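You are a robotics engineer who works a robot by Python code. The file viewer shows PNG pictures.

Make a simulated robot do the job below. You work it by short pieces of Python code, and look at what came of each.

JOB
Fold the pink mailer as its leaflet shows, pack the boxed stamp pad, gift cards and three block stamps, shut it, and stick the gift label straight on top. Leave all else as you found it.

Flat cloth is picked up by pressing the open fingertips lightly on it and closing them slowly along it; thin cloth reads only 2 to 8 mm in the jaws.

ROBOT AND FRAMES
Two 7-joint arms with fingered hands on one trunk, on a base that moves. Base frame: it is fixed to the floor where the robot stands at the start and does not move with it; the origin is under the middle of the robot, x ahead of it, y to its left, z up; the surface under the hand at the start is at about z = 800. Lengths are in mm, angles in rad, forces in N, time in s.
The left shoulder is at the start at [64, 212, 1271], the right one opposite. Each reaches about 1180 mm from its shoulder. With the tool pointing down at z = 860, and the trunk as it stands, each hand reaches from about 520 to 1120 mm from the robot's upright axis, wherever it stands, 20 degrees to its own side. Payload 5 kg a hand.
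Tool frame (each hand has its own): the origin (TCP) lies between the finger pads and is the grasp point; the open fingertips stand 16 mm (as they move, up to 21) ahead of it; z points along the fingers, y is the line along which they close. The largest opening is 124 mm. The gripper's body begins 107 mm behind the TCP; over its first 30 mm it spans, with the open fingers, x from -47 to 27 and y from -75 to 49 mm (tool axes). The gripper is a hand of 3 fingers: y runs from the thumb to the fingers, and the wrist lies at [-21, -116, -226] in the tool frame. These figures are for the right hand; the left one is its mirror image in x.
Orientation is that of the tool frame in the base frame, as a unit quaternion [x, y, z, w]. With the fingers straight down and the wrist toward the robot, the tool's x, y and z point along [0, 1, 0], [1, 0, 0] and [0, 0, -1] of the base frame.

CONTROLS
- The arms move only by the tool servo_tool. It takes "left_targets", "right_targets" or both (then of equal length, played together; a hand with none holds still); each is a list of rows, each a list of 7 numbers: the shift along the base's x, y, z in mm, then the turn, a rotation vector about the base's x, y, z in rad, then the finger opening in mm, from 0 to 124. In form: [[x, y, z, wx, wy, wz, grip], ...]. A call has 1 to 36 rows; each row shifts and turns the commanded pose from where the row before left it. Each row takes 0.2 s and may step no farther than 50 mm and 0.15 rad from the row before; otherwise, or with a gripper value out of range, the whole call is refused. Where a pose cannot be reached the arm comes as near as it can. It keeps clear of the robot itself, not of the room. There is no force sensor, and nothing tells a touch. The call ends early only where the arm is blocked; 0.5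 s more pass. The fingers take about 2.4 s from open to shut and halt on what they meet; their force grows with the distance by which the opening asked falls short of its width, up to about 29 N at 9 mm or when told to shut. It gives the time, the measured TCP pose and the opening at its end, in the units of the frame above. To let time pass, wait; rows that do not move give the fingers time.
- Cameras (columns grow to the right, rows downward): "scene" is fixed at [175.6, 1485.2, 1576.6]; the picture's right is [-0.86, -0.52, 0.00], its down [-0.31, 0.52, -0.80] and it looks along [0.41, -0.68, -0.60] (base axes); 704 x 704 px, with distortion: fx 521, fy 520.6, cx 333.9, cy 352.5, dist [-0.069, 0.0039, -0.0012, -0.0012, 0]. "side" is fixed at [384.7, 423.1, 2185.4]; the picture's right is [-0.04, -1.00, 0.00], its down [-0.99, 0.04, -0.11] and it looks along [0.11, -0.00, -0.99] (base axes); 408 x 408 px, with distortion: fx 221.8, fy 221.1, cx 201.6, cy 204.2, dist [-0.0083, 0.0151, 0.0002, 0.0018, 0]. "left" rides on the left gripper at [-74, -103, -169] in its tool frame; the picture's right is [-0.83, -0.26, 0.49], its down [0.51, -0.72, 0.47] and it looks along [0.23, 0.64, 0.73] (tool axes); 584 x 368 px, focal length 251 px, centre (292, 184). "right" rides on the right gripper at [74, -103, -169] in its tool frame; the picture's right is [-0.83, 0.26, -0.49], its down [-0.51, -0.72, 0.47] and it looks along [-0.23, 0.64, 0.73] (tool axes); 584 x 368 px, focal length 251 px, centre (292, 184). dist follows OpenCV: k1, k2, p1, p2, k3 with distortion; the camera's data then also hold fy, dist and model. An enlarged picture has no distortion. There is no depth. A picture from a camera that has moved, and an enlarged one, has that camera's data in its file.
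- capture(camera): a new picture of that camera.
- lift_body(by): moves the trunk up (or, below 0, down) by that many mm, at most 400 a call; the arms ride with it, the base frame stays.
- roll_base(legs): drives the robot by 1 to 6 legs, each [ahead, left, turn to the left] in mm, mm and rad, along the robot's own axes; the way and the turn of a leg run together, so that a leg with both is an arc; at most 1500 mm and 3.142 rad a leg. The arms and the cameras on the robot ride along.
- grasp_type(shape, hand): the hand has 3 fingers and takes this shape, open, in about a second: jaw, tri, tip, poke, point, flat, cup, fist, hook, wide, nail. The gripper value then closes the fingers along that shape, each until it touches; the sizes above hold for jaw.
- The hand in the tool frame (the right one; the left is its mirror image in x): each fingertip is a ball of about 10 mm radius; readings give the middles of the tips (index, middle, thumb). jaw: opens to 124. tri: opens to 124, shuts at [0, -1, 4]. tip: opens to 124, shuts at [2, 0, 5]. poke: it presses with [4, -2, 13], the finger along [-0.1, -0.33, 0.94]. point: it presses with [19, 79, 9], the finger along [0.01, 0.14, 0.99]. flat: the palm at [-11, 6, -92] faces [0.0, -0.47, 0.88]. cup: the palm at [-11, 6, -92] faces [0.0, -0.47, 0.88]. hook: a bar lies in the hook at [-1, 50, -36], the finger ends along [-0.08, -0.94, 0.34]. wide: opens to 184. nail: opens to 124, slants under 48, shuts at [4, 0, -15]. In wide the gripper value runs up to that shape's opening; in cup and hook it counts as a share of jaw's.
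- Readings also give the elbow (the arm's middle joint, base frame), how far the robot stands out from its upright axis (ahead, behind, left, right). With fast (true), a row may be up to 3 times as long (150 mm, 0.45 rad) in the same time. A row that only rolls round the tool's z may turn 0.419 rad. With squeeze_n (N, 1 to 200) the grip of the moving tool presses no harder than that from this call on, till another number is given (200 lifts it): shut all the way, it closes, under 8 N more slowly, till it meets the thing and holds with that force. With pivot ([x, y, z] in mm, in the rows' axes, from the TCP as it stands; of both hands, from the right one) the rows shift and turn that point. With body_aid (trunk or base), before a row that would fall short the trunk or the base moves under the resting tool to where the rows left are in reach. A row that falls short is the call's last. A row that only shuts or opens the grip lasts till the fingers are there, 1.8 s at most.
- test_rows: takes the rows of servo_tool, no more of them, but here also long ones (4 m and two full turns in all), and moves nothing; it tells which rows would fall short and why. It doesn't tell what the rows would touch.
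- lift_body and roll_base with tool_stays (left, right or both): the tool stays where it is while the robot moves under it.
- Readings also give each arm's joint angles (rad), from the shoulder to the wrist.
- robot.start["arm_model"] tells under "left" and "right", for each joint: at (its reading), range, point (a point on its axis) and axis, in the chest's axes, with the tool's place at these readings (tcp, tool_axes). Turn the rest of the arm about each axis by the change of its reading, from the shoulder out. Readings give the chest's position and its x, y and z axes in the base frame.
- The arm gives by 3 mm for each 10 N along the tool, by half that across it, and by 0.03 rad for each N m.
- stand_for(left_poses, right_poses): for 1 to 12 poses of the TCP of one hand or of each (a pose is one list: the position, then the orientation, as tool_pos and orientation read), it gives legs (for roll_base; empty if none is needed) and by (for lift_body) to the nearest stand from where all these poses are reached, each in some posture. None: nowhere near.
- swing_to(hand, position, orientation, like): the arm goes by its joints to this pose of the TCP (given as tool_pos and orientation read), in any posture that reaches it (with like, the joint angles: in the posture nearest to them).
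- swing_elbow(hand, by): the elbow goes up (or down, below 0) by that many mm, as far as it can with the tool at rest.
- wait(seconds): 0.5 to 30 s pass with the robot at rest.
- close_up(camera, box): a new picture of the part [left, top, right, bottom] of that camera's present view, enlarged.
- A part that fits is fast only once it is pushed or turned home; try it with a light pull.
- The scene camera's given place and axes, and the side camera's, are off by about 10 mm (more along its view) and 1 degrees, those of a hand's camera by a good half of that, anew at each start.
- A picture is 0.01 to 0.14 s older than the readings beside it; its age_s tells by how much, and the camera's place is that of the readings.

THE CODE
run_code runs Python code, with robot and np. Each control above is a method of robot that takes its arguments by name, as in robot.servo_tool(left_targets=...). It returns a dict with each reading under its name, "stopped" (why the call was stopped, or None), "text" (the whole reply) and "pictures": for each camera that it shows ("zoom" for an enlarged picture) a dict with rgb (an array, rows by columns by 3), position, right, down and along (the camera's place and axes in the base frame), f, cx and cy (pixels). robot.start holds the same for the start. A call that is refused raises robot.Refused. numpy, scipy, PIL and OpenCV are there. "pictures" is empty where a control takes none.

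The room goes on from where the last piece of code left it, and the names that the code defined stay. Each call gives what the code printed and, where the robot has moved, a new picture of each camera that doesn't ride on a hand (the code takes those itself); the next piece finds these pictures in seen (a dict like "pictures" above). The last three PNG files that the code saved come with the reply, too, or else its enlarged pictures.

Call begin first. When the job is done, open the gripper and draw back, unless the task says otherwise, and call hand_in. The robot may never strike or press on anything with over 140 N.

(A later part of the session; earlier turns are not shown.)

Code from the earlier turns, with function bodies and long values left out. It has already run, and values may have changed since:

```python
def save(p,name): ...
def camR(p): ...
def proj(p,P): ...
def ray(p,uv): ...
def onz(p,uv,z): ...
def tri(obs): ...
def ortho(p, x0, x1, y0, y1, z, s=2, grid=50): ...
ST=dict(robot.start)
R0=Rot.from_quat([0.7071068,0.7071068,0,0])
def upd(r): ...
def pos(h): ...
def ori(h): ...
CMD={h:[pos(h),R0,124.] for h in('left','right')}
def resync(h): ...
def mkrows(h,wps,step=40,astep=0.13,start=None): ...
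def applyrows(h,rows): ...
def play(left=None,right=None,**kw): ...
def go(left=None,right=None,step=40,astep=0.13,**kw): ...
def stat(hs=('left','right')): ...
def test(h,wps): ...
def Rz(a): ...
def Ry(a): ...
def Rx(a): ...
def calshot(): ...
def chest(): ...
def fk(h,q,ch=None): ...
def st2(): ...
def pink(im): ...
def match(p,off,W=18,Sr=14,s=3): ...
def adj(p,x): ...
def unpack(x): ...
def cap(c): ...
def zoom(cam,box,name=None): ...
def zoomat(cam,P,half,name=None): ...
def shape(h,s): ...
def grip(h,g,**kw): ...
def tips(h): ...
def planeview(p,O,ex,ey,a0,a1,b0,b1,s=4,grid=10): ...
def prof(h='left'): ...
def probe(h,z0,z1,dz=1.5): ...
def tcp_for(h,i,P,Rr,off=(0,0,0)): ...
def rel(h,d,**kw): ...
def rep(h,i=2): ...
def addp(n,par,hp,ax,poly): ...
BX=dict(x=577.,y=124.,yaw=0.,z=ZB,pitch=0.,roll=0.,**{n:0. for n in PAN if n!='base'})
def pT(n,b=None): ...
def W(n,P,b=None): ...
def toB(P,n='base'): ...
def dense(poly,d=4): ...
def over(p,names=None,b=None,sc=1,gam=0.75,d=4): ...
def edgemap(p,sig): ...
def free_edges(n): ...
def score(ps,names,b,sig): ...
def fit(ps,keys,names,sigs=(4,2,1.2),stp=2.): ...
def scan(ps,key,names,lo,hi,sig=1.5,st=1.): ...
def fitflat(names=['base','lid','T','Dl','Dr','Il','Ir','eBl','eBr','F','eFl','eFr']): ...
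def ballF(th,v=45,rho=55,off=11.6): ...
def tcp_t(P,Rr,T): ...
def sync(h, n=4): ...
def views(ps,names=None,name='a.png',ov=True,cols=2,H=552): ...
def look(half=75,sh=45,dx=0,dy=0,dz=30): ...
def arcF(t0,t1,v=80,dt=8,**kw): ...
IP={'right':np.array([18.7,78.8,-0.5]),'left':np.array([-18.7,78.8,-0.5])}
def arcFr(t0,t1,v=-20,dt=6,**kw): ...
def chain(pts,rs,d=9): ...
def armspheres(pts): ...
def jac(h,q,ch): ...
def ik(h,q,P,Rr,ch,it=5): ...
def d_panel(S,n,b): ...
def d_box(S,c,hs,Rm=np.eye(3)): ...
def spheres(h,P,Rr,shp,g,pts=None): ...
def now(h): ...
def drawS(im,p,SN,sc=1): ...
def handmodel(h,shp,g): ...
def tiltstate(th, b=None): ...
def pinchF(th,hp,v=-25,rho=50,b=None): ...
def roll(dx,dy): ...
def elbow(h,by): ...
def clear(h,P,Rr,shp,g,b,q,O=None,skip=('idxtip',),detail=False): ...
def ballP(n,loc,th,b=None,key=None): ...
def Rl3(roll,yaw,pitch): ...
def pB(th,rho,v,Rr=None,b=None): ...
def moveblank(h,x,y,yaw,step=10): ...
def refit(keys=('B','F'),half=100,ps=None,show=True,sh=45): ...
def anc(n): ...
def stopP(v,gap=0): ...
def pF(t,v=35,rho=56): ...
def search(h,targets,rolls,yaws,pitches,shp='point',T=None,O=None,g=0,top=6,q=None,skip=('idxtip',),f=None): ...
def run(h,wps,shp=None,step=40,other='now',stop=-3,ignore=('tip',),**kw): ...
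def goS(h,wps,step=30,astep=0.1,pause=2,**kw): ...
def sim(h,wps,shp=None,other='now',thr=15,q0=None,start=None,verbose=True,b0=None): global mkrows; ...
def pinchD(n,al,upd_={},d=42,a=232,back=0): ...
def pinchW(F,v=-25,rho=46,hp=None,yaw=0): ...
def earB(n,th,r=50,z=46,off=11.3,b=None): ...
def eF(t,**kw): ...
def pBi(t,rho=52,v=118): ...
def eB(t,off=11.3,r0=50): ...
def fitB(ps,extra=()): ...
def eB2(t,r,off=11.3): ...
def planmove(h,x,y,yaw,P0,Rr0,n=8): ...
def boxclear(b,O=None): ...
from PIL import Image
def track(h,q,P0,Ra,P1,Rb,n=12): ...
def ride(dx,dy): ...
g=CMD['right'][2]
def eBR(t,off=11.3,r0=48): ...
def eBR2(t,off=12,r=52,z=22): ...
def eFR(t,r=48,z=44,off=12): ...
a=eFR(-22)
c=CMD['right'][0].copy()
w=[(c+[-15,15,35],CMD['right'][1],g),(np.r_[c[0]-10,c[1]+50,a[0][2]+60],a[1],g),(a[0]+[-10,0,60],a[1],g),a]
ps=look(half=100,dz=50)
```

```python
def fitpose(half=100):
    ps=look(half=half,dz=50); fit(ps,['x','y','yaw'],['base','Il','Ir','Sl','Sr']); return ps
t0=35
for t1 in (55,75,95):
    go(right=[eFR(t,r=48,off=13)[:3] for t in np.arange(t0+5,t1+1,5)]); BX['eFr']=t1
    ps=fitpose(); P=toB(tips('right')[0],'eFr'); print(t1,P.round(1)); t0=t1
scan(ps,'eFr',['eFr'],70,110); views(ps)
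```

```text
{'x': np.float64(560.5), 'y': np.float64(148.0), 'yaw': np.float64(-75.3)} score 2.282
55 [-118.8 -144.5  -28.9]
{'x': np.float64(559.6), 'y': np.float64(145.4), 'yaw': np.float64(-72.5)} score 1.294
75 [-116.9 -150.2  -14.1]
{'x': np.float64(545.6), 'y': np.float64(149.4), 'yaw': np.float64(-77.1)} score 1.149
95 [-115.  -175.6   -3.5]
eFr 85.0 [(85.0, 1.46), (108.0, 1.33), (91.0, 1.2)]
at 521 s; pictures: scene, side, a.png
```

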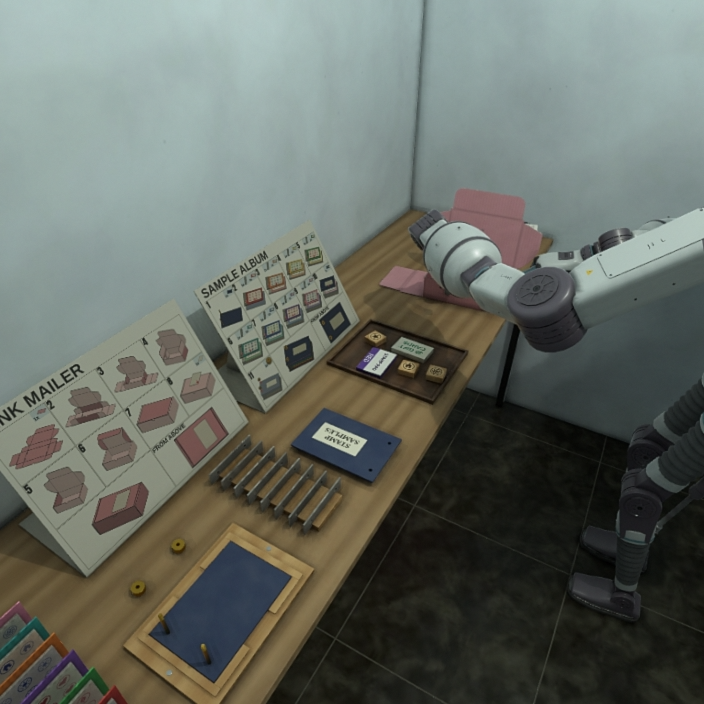

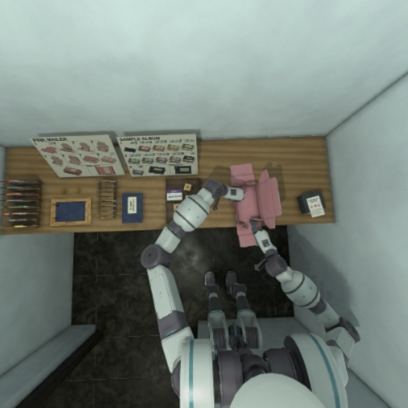

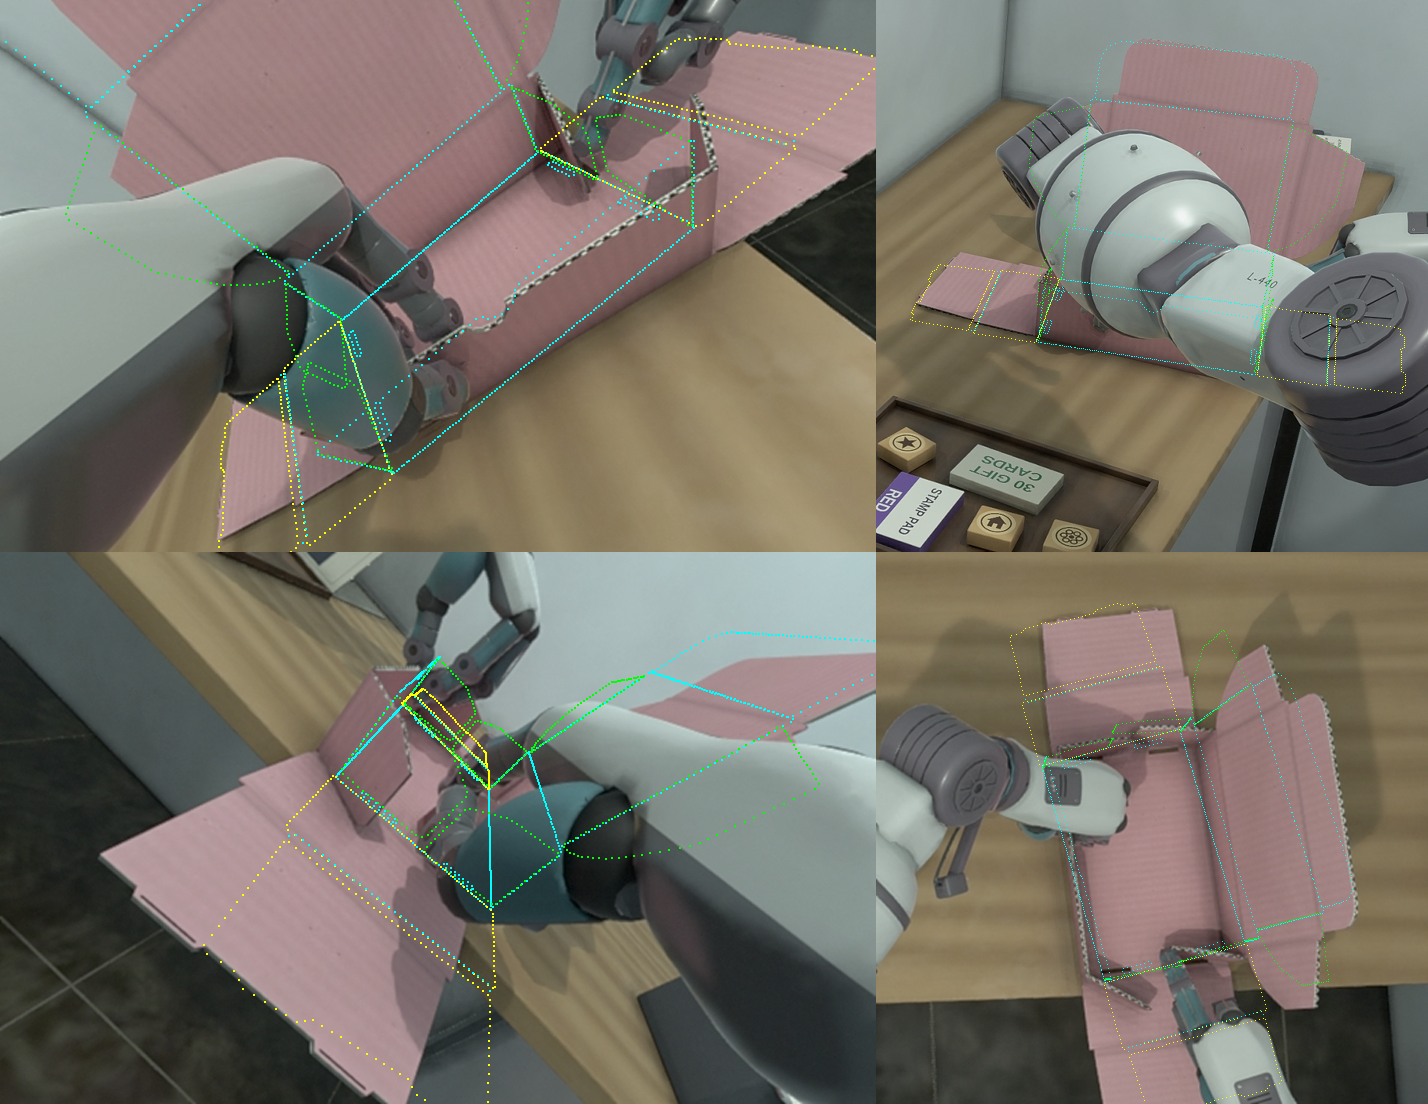

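```python
rel('right',[-55,0,8],step=15)
BX.update(x=543,y=152,yaw=-85,eFr=55,eBr=92)
ps=fitpose(); fit(ps,['x','y','yaw'],['base','Il','Ir','Sl','Sr'],sigs=(6,4,2,1.2)); scan(ps,'F',['F','eFl'],80,100); scan(ps,'eFr',['eFr'],30,80); scan(ps,'eBr',['eBr'],70,110); fitB(ps); views(ps); stat(); print(tips('left'))
```

```text
{'x': np.float64(525.3), 'y': np.float64(160.9), 'yaw': np.float64(-97.5)} score 2.175
{'x': np.float64(525.3), 'y': np.float64(160.9), 'yaw': np.float64(-97.5)} score 2.175
F 83.0 [(83.0, 1.76), (87.0, 1.75), (92.0, 1.63)]
eFr 58.0 [(58.0, 1.89), (71.0, 1.17), (69.0, 1.16)]
eBr 76.0 [(76.0, 2.13), (97.0, 1.82), (91.0, 1.81)]
{'x': np.float64(525.3), 'y': np.float64(160.9), 'yaw': np.float64(-97.5)} score 2.175
{'B': np.float64(88.4), 'lid': np.float64(-9.9)} score 1.812
left t 522.0 pos [575.5 229.4 851.6] err [1.1 1.  0.3] aerr [ 0.005 -0.002 -0.003] gap 0.0 q [1.061, 0.412, -1.124, 1.307, 1.539, -1.059, -0.977]
right t 522.0 pos [315.8  93.4 834. ] err [-0.8 -0.4  0.4] aerr [-0.002 -0.002  0.001] gap 119.4 q [-0.162, 0.754, -0.485, 2.32, -0.298, -0.857, 0.7]
[[560.39269716 226.76200985 847.78156985]
 [590.3577939  220.88809852 848.12818584]
 [574.87717096 240.6440197  846.83826661]]
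at 522 s; pictures: scene, side, a.png
```

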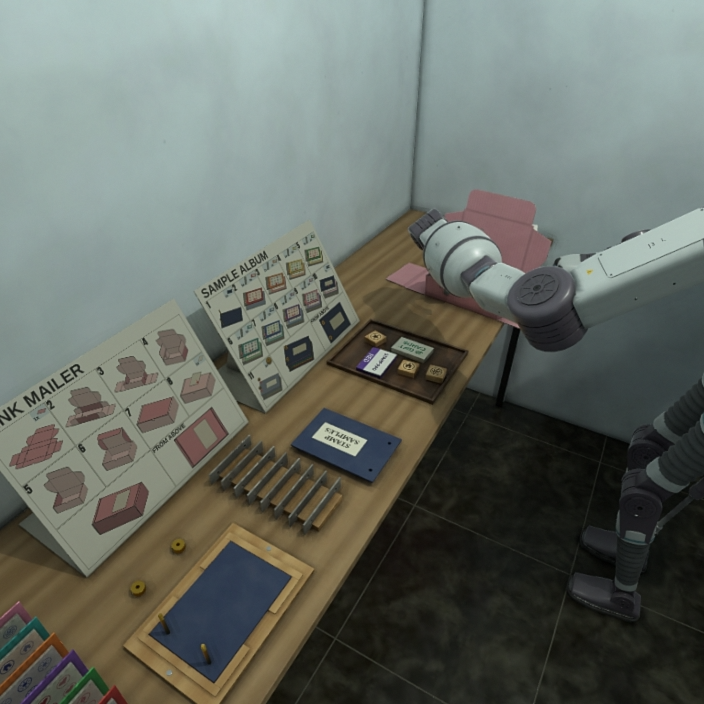

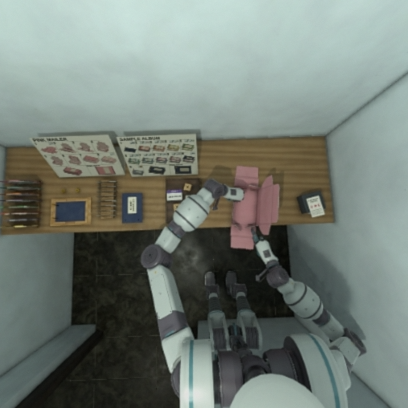

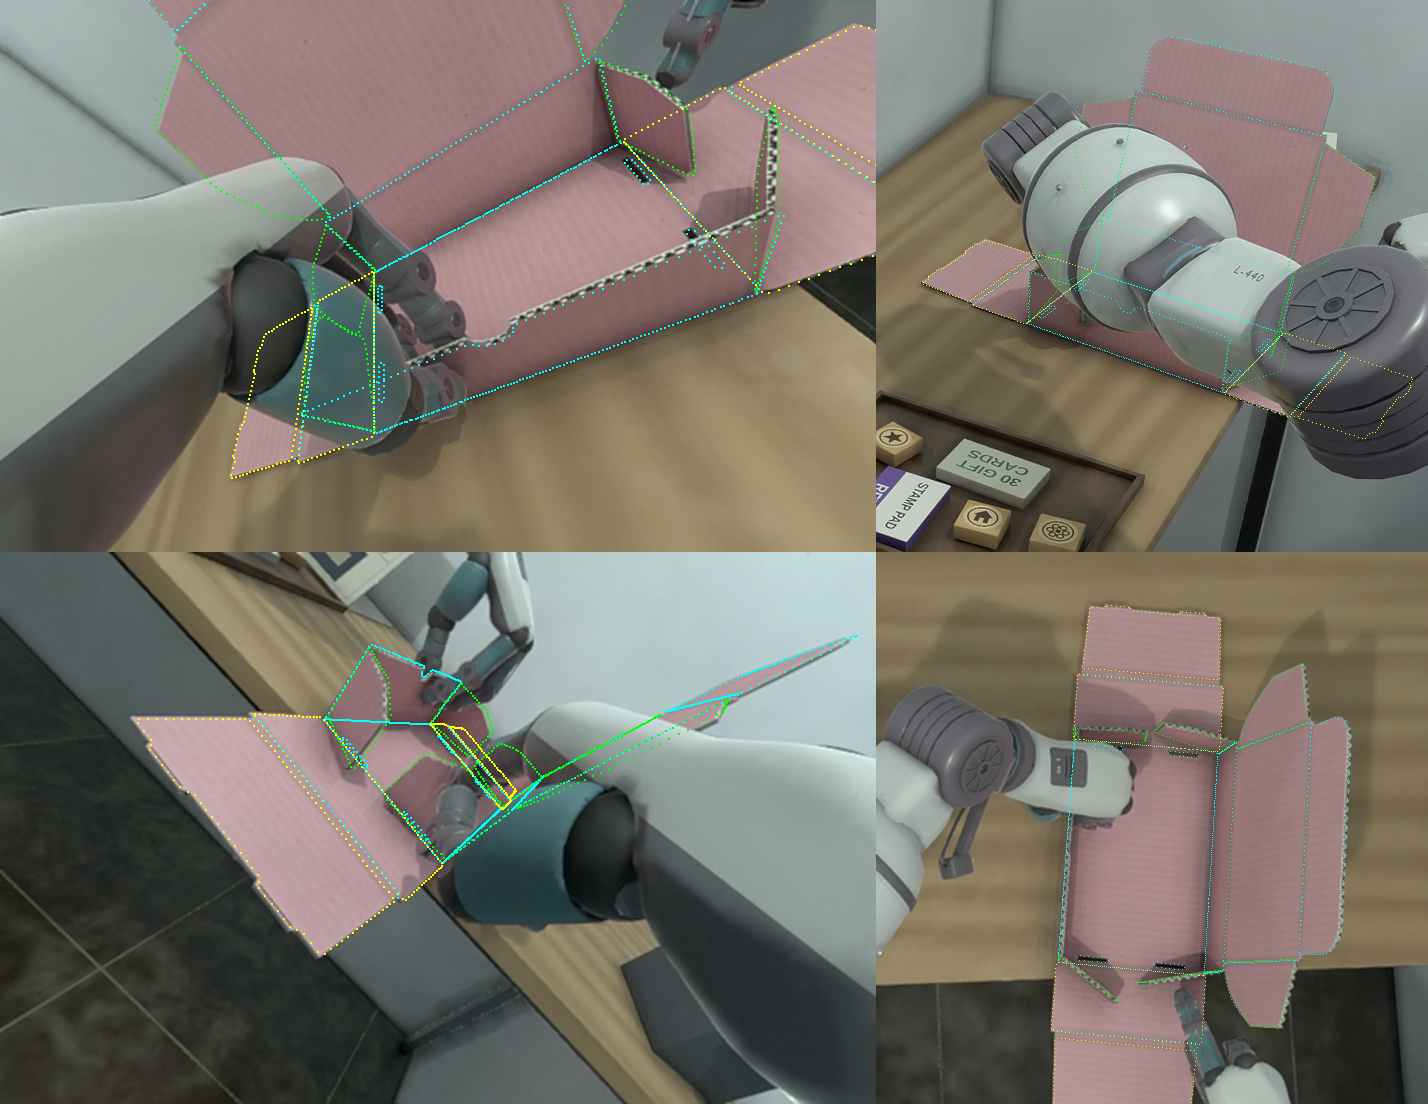

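```python
print(g,CMD['right'][2],ST['right_fingertips'])
BX['F']=86
def pose_at(yaw):  # blank pose pivoting about the pinch
    pv=np.array([575.0,229.5]); loc=np.array([-75.5,40.0]); c,s_=np.cos(np.radians(yaw)),np.sin(np.radians(yaw))
    p=pv-np.array([c*loc[0]-s_*loc[1],s_*loc[0]+c*loc[1]]); return dict(x=p[0],y=p[1],yaw=yaw)
for y in (-97.5,-88,-80.7,-75.3): print(pose_at(y))
Rf=Rz(-5)*Rx(-10)*Ry(-22)*R0
def eFR2(t,yaw,r=42,z=42,off=12.5):
    b={**BX,**pose_at(yaw)}
    return (tcp_t(earB('eFr',t,r=r,z=z,off=off,b=b),Rf,IP['right']),Rf,g,{'eFr':max(t,58),**pose_at(yaw)})
a=eFR2(58,-97.5,off=32)
w=[(CMD['right'][0]+[-25,20,10],CMD['right'][1],g),(a[0]+[-25,-20,0],Rf,g),a]
w2=[eFR2(58,-97.5),eFR2(62,-90),eFR2(70,-86),eFR2(80,-84),eFR2(90,-84,r=44),eFR2(100,-85,r=46),eFR2(110,-86,r=48),eFR2(120,-87,r=50)]
s=sim('right',w+w2)
print([np.round(x[0]+Rf.apply(IP['right'])).tolist() for x in w2])
```

```text
0.2 0.2 [[18.6, 76.6, 0.1], [-13.7, -8.6, -69.1], [22.6, 36.7, -33.1]]
{'x': np.float64(525.4874780324337), 'y': np.float64(159.86696065507937), 'yaw': -97.5}
{'x': np.float64(537.659278920275), 'y': np.float64(152.65001269195824), 'yaw': -88}
{'x': np.float64(547.7268598370315), 'y': np.float64(148.5282405671516), 'yaw': -80.7}
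{'x': np.float64(555.4680147051178), 'y': np.float64(146.3209668820291), 'yaw': -75.3}
0 elb [-204 -240 1014] q [-0.2  0.7 -0.5  2.4 -0.3 -0.9  0.7]  
1 elb [-260  -49  932] q [-0.2  0.3 -0.6  2.3 -0.8 -1.1  0.8]  
2 elb [-235  -26  919] q [-0.2  0.2 -0.6  2.2 -0.8 -1.1  0.8]  
3 elb [-223  -34  917] q [-0.2  0.2 -0.6  2.2 -0.8 -1.1  0.7]  idxtip/eFr:1 idx/eFr:9
4 elb [-223  -56  922] q [-0.2  0.3 -0.6  2.2 -0.7 -1.1  0.7]  idxtip/eFr:0 idx/eFr:9
5 elb [-218  -69  925] q [-0.2  0.3 -0.5  2.2 -0.7 -1.1  0.7]  idxtip/eFr:1 idx/eFr:10
6 elb [-212  -76  925] q [-0.1  0.3 -0.5  2.2 -0.7 -1.1  0.7]  idxtip/eFr:1 idx/eFr:10
7 elb [-205  -78  925] q [-0.1  0.3 -0.5  2.2 -0.7 -1.1  0.7]  idxtip/eFr:1 idx/eFr:10
8 elb [-198  -77  923] q [-0.1  0.3 -0.5  2.2 -0.6 -1.1  0.7]  idxtip/eFr:1 idx/eFr:10
9 elb [-191  -74  920] q [-0.1  0.3 -0.5  2.2 -0.6 -1.1  0.7]  idxtip/eFr:1 idx/eFr:9
10 elb [-182  -70  918] q [-0.1  0.3 -0.5  2.2 -0.6 -1.1  0.7]  idxtip/eFr:1 idx/eFr:8
[[389.0, 226.0, 846.0], [393.0, 199.0, 846.0], [400.0, 183.0, 847.0], [409.0, 174.0, 847.0], [416.0, 170.0, 847.0], [424.0, 170.0, 848.0], [432.0, 171.0, 848.0], [440.0, 174.0, 848.0]]
at 522 s; pictures: none, as the robot has not moved
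```

```python
goS('right',w,step=25); go(right=[x[:3] for x in w2[:5]],step=6); rep('right',0)
BX.update(pose_at(-84)); BX['eFr']=88
ps=look(half=100,dz=50); fit(ps,['x','y','yaw'],['base','Il','Ir','Sl','Sr'],sigs=(6,4,2,1.2)); scan(ps,'eFr',['eFr'],50,110); views(ps); print(toB(tips('right')[0],'eFr'))
```

```text
[341.7 152.6 821.1] err [-0.2  1.7 -0.5] tip [414.9 171.3 846. ] [18.7, 77.3, 0.0]
{'x': np.float64(540.1), 'y': np.float64(128.5), 'yaw': np.float64(-85.0)} score 1.258
eFr 92.0 [(92.0, 1.73), (84.0, 1.71), (89.0, 1.66)]
[-115.79578772 -134.30113699  -10.3051826 ]
at 529 s; pictures: scene, side, a.png
```

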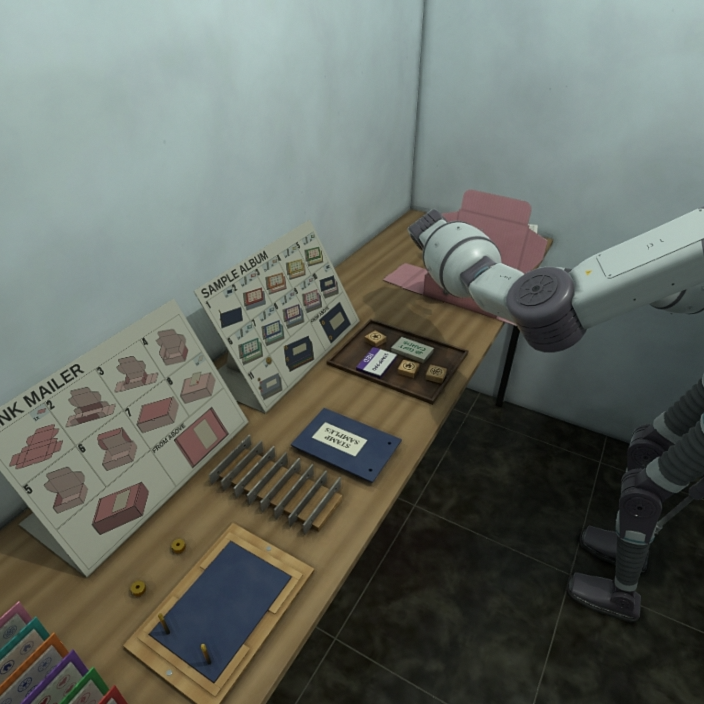

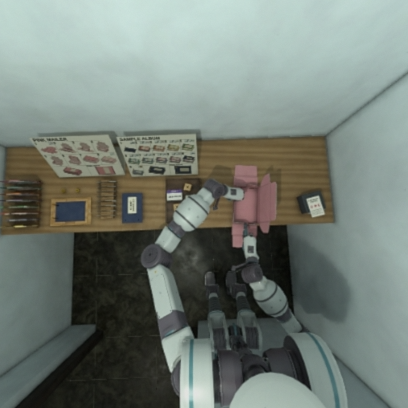

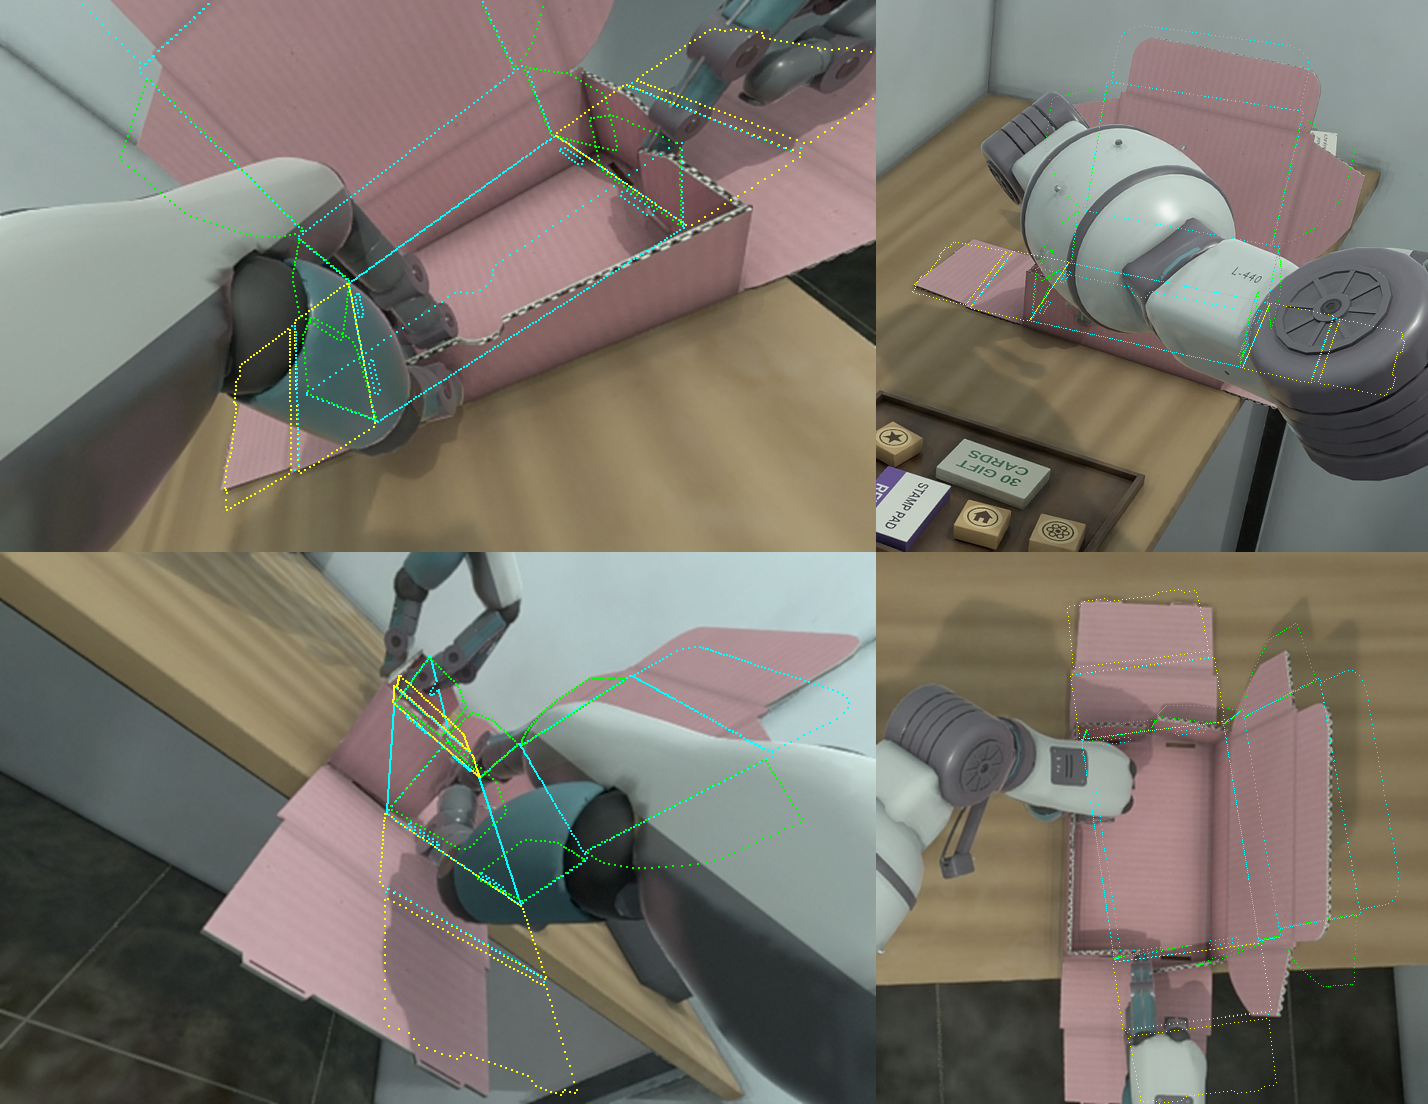

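```python
for y in (-98,-94,-90):
    BX.update(pose_at(y)); fit(ps,['x','y','yaw'],['base','Il','Ir','Sl','Sr'])
BX.update(pose_at(-94)); fit(ps,['x','y','yaw'],['base','Il','Ir','Sl','Sr'])
scan(ps,'F',['F','eFl'],80,100); scan(ps,'eFr',['eFr'],70,120); views(ps); print(toB(tips('right')[0],'eFr'))
```

```text
{'x': np.float64(533.2), 'y': np.float64(158.7), 'yaw': np.float64(-95.2)} score 2.186
{'x': np.float64(533.2), 'y': np.float64(158.7), 'yaw': np.float64(-95.2)} score 2.186
{'x': np.float64(533.2), 'y': np.float64(158.7), 'yaw': np.float64(-95.2)} score 2.186
{'x': np.float64(533.2), 'y': np.float64(158.7), 'yaw': np.float64(-95.2)} score 2.186
F 89.0 [(89.0, 1.92), (87.0, 1.91), (85.0, 1.9)]
eFr 94.0 [(94.0, 1.99), (92.0, 1.96), (96.0, 1.93)]
[-116.0477586  -183.37450422  -12.52965943]
at 529 s; pictures: a.png
```

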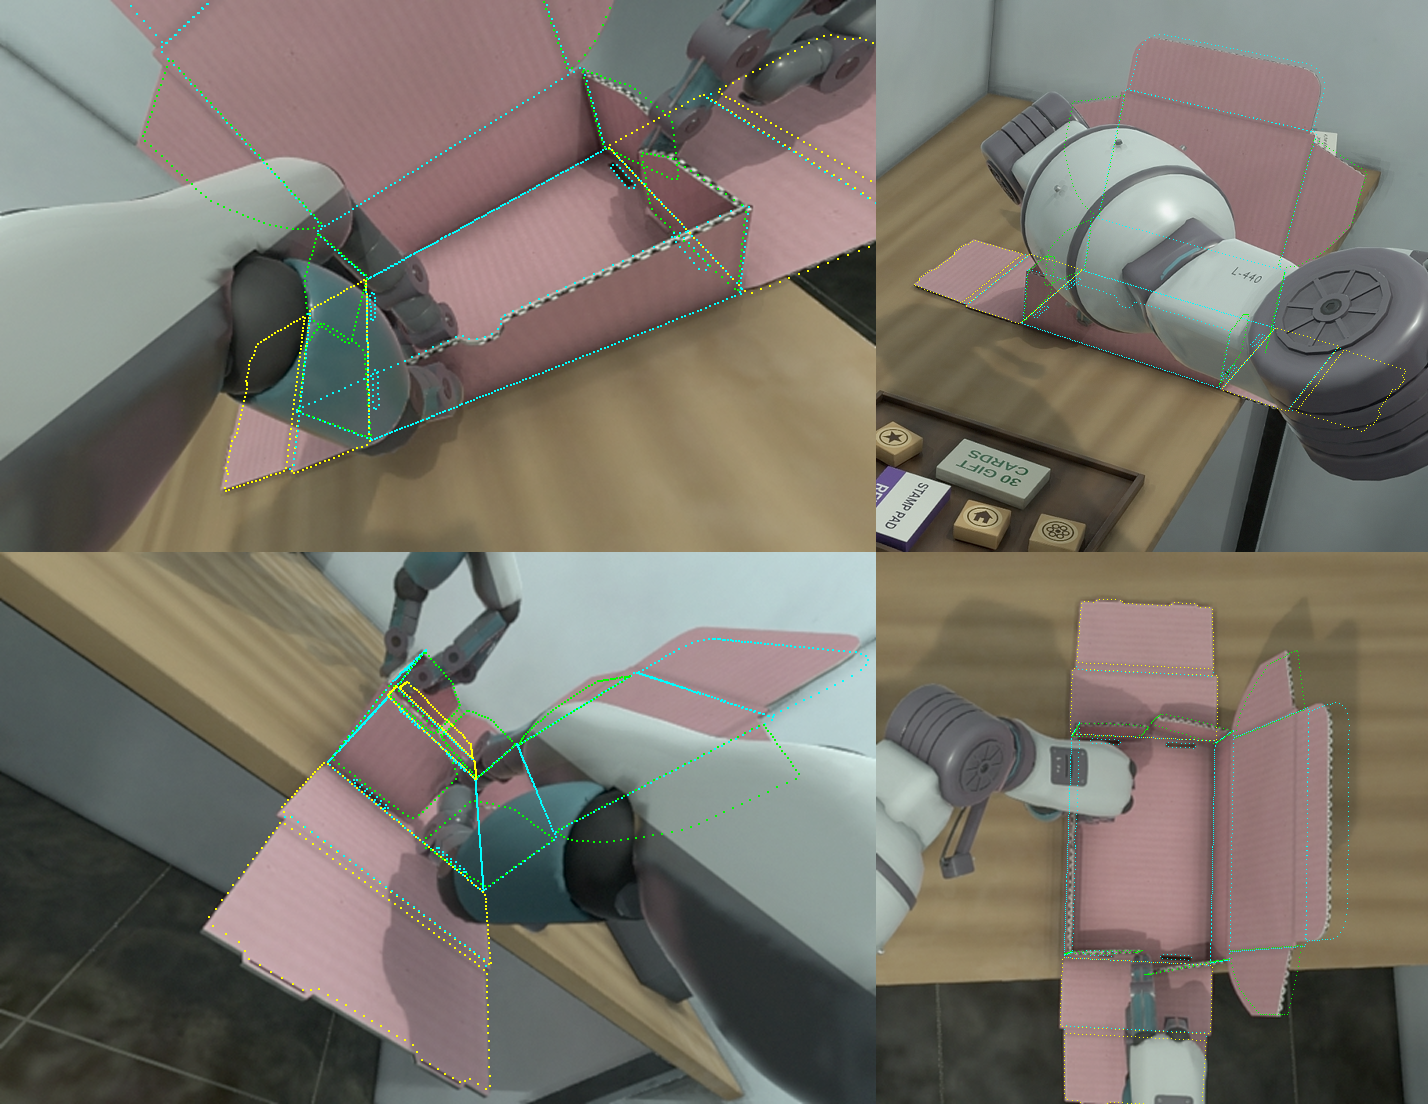

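```python
rel('right',[-38,0,0],step=10)
ps=fitpose(); BX['eFr']=65; scan(ps,'eFr',['eFr'],45,90)
def eFR3(t,r=45,z=42,off=12.5):
    return (tcp_t(earB('eFr',t,r=r,z=z,off=off),Rf,IP['right']),Rf,g,{'eFr':t})
e0=BX['eFr']
a=eFR3(e0,off=24); print(a[0],CMD['right'][0]); s=sim('right',[a]+[eFR3(t) for t in (e0,90,105)])
goS('right',[a],step=15); go(right=[eFR3(t)[:3] for t in np.arange(e0,106,5)],step=8); rep('right',0)
BX['eFr']=103; ps=fitpose(); scan(ps,'eFr',['eFr'],80,120); views(ps); print(toB(tips('right')[0],'eFr'))
```

```text
{'x': np.float64(534.5), 'y': np.float64(157.5), 'yaw': np.float64(-93.5)} score 2.207
eFr 63.0 [(63.0, 1.83), (60.0, 1.77), (89.0, 1.71)]
[309.56630151 194.85073222 818.62333748] [303.7120693  152.64756485 821.08710732]
0 elb [-230  -46  921] q [-0.2  0.3 -0.6  2.2 -0.8 -1.1  0.7]  idxtip/eFr:1 idx/eFr:12
1 elb [-222  -49  920] q [-0.2  0.3 -0.6  2.2 -0.8 -1.1  0.7]  idxtip/eFr:1 idx/eFr:10
2 elb [-207  -56  918] q [-0.1  0.3 -0.6  2.2 -0.7 -1.1  0.7]  idxtip/eFr:0 idx/eFr:10
3 elb [-196  -56  915] q [-0.1  0.3 -0.5  2.2 -0.7 -1.1  0.7]  idxtip/eFr:1 idx/eFr:10
[348.2 175.  818.9] err [-0.6  0.3 -1. ] tip [419.9 191.7 842.4] [18.1, 76.0, 0.8]
{'x': np.float64(546.4), 'y': np.float64(150.9), 'yaw': np.float64(-84.2)} score 2.248
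eFr 105.0 [(105.0, 1.74), (102.0, 1.62), (90.0, 1.34)]
[-113.34323364 -129.15002517  -15.23823514]
at 534 s; pictures: scene, side, a.png
```

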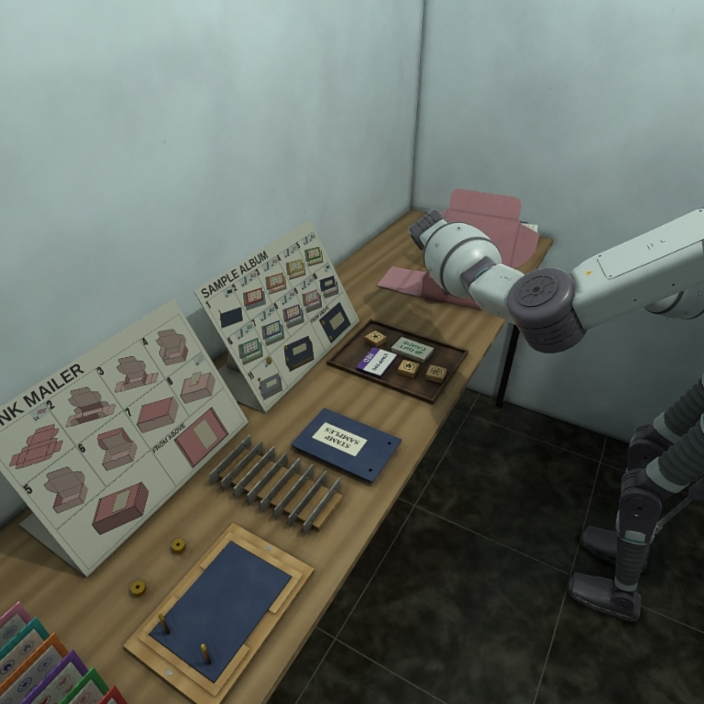

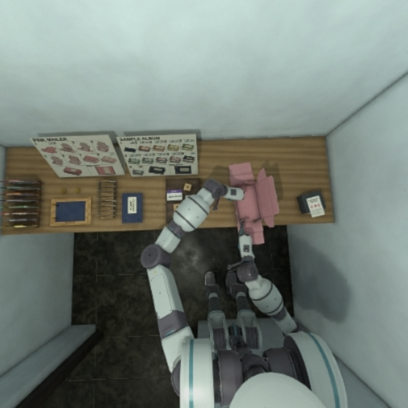

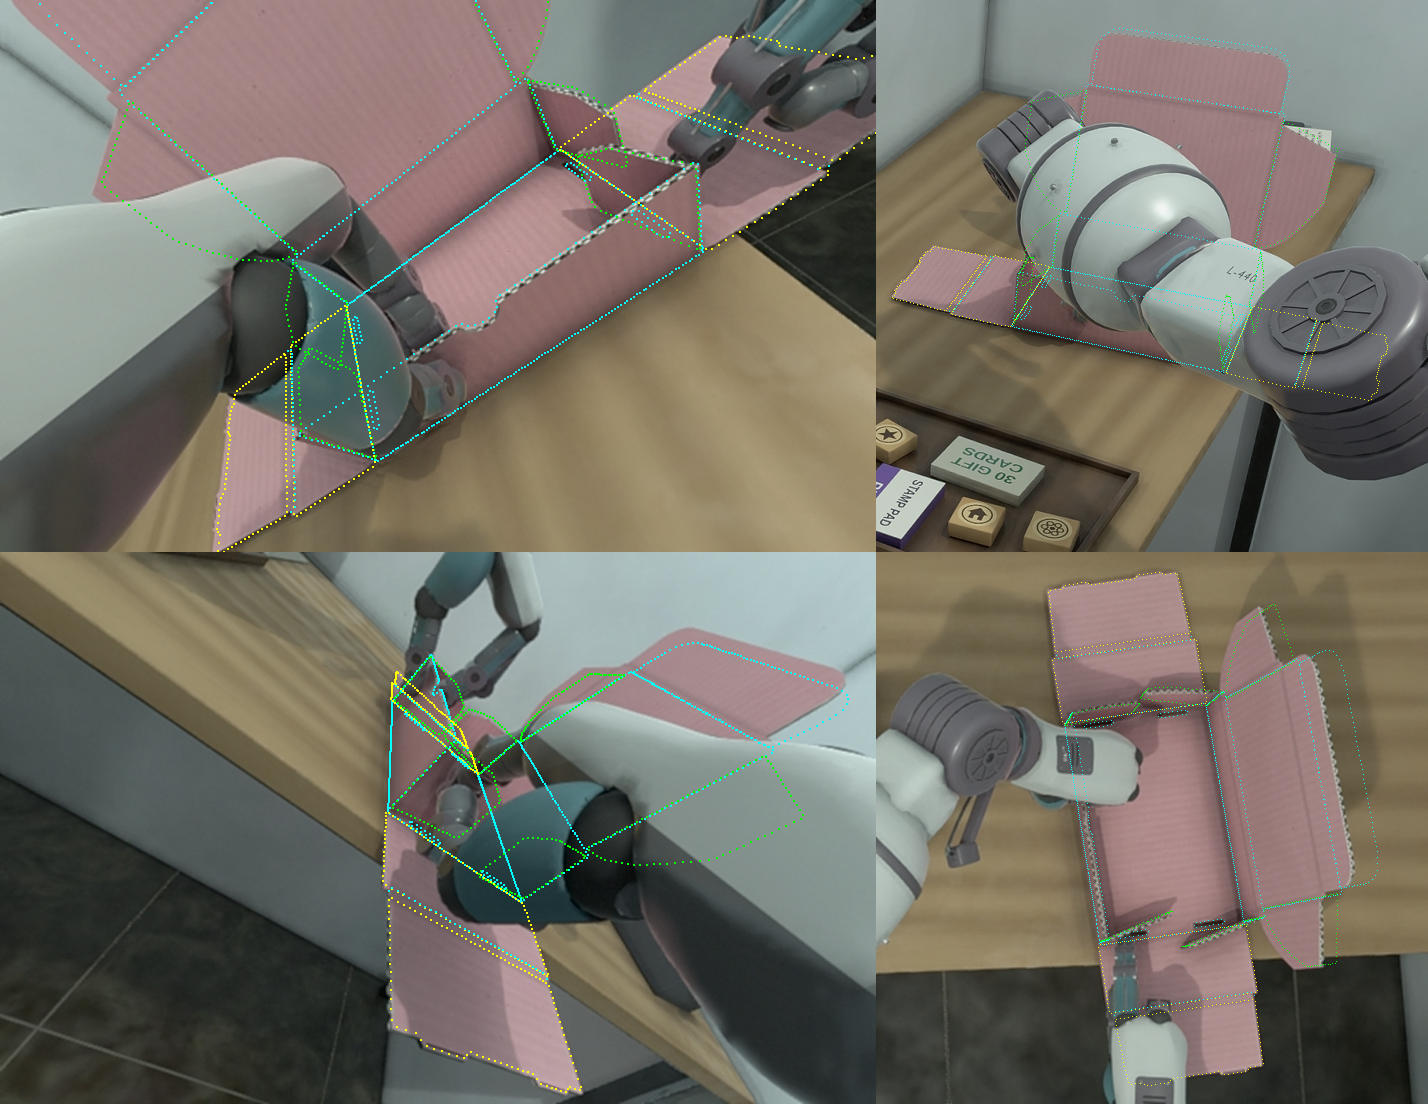

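```python
rel('right',[9,-3,0],step=3); rep('right',0)
BX['eFr']=118; ps=fitpose(); scan(ps,'eFr',['eFr'],100,140); scan(ps,'F',['F','eFl','eFr'],80,100); fitB(ps); views(ps); print(toB(tips('right')[0],'eFr'))
```

```text
[357.2 172.  818.9] err [-0.3  0.8 -0.7] tip [430.7 190.  844.9] [18.6, 78.2, -0.9]
{'x': np.float64(547.3), 'y': np.float64(151.9), 'yaw': np.float64(-84.4)} score 2.181
eFr 124.0 [(124.0, 1.69), (121.0, 1.68), (104.0, 1.2)]
F 89.0 [(89.0, 1.85), (97.0, 1.46)]
{'x': np.float64(547.3), 'y': np.float64(151.9), 'yaw': np.float64(-84.4)} score 2.181
{'B': np.float64(93.8), 'lid': np.float64(-11.8)} score 1.86
[-115.77959807 -131.87383766  -14.65377664]
at 536 s; pictures: scene, side, a.png
```

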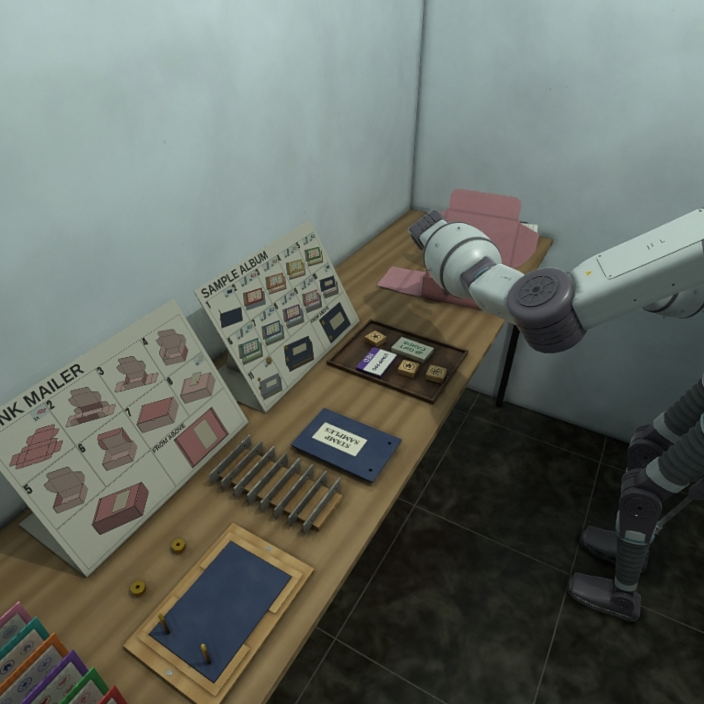

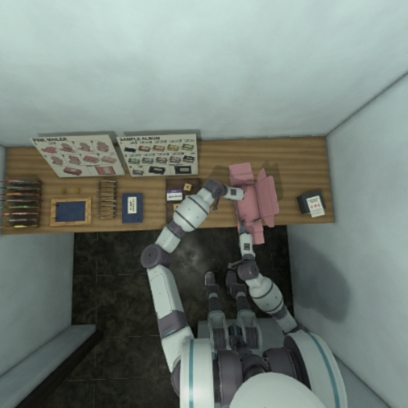

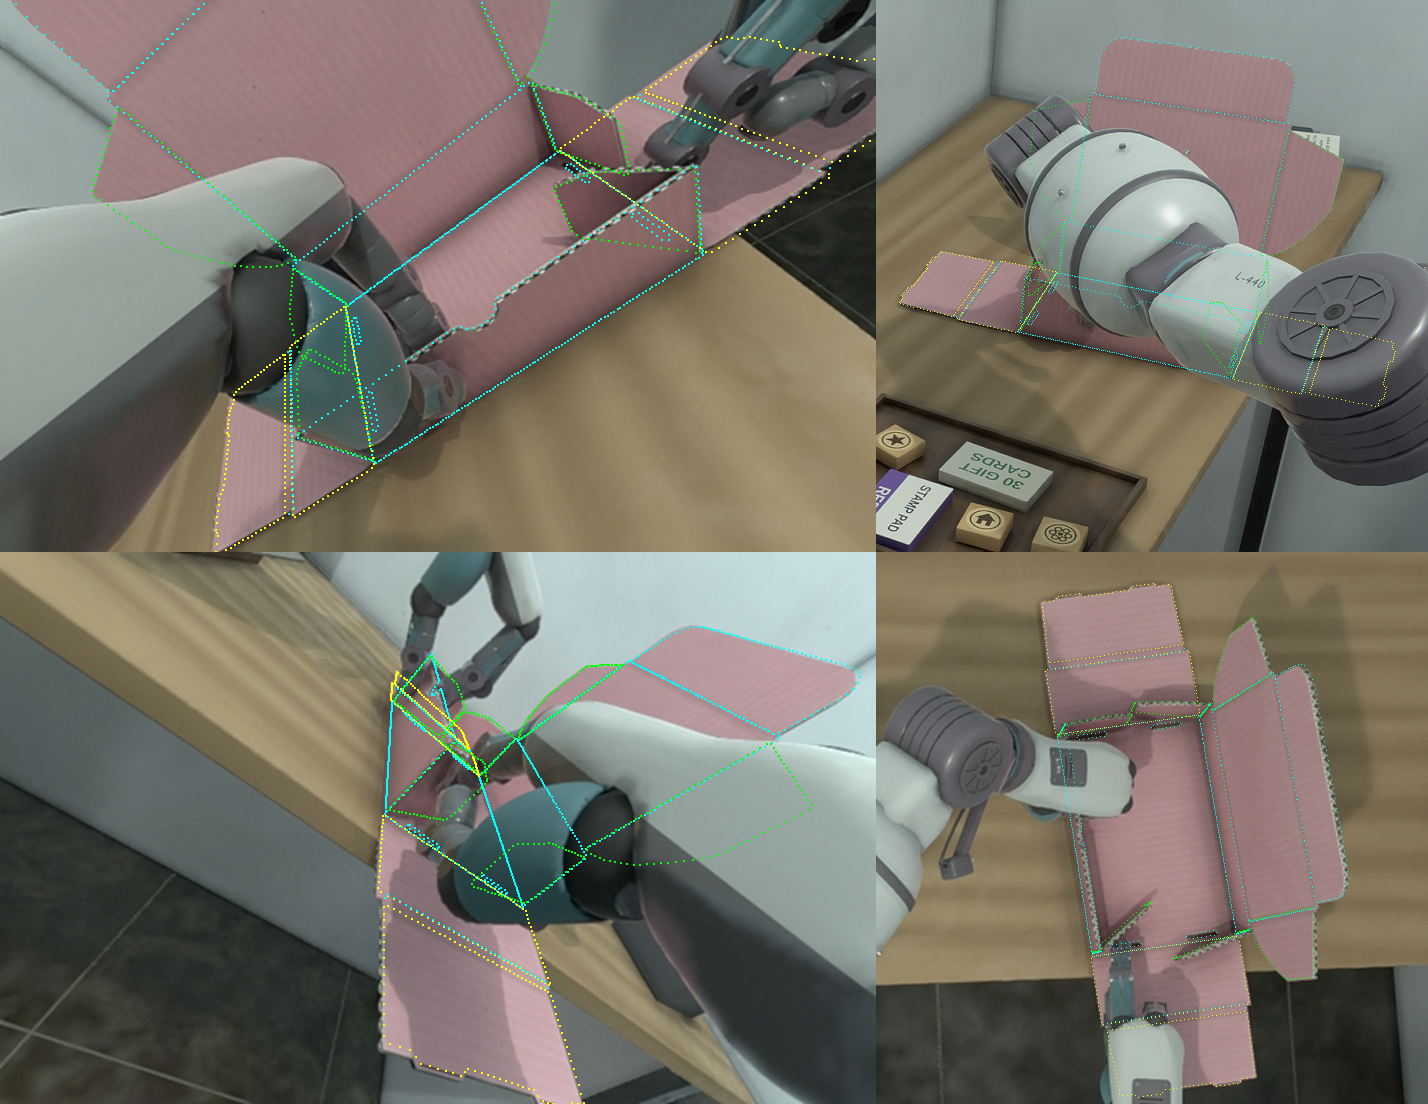

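```python
goS('right',[(CMD['right'][0]+[-45,-3,5],Rf,g),(CMD['right'][0]+[-75,-40,35],Rf,g)],step=12)
BX['eFr']=85; ps=fitpose(); scan(ps,'eFr',['eFr'],60,110); scan(ps,'eBr',['eBr'],60,110); scan(ps,'F',['F','eFl','eFr'],80,100); scan(ps,'eFl',['eFl'],60,110); scan(ps,'eBl',['eBl'],60,110); fitB(ps); views(ps)
p=zoomat('side',W('base',[0,-112,30]),16); Image.fromarray(p['rgb']).save('b.png')
```

```text
{'x': np.float64(547.4), 'y': np.float64(151.6), 'yaw': np.float64(-84.6)} score 2.288
eFr 82.0 [(82.0, 2.14), (97.0, 1.51), (65.0, 1.3)]
eBr 79.0 [(79.0, 2.32), (95.0, 1.91), (86.0, 1.84)]
F 89.0 [(89.0, 2.07), (85.0, 1.89), (97.0, 1.55)]
eFl 86.0 [(86.0, 1.74), (81.0, 1.71), (73.0, 1.57)]
eBl 78.0 [(78.0, 1.75), (99.0, 1.72), (85.0, 1.7)]
{'x': np.float64(547.3), 'y': np.float64(151.6), 'yaw': np.float64(-84.6)} score 2.288
{'B': np.float64(93.2), 'lid': np.float64(-10.4)} score 1.932
at 539 s; pictures: scene, side, a.png, b.png
```

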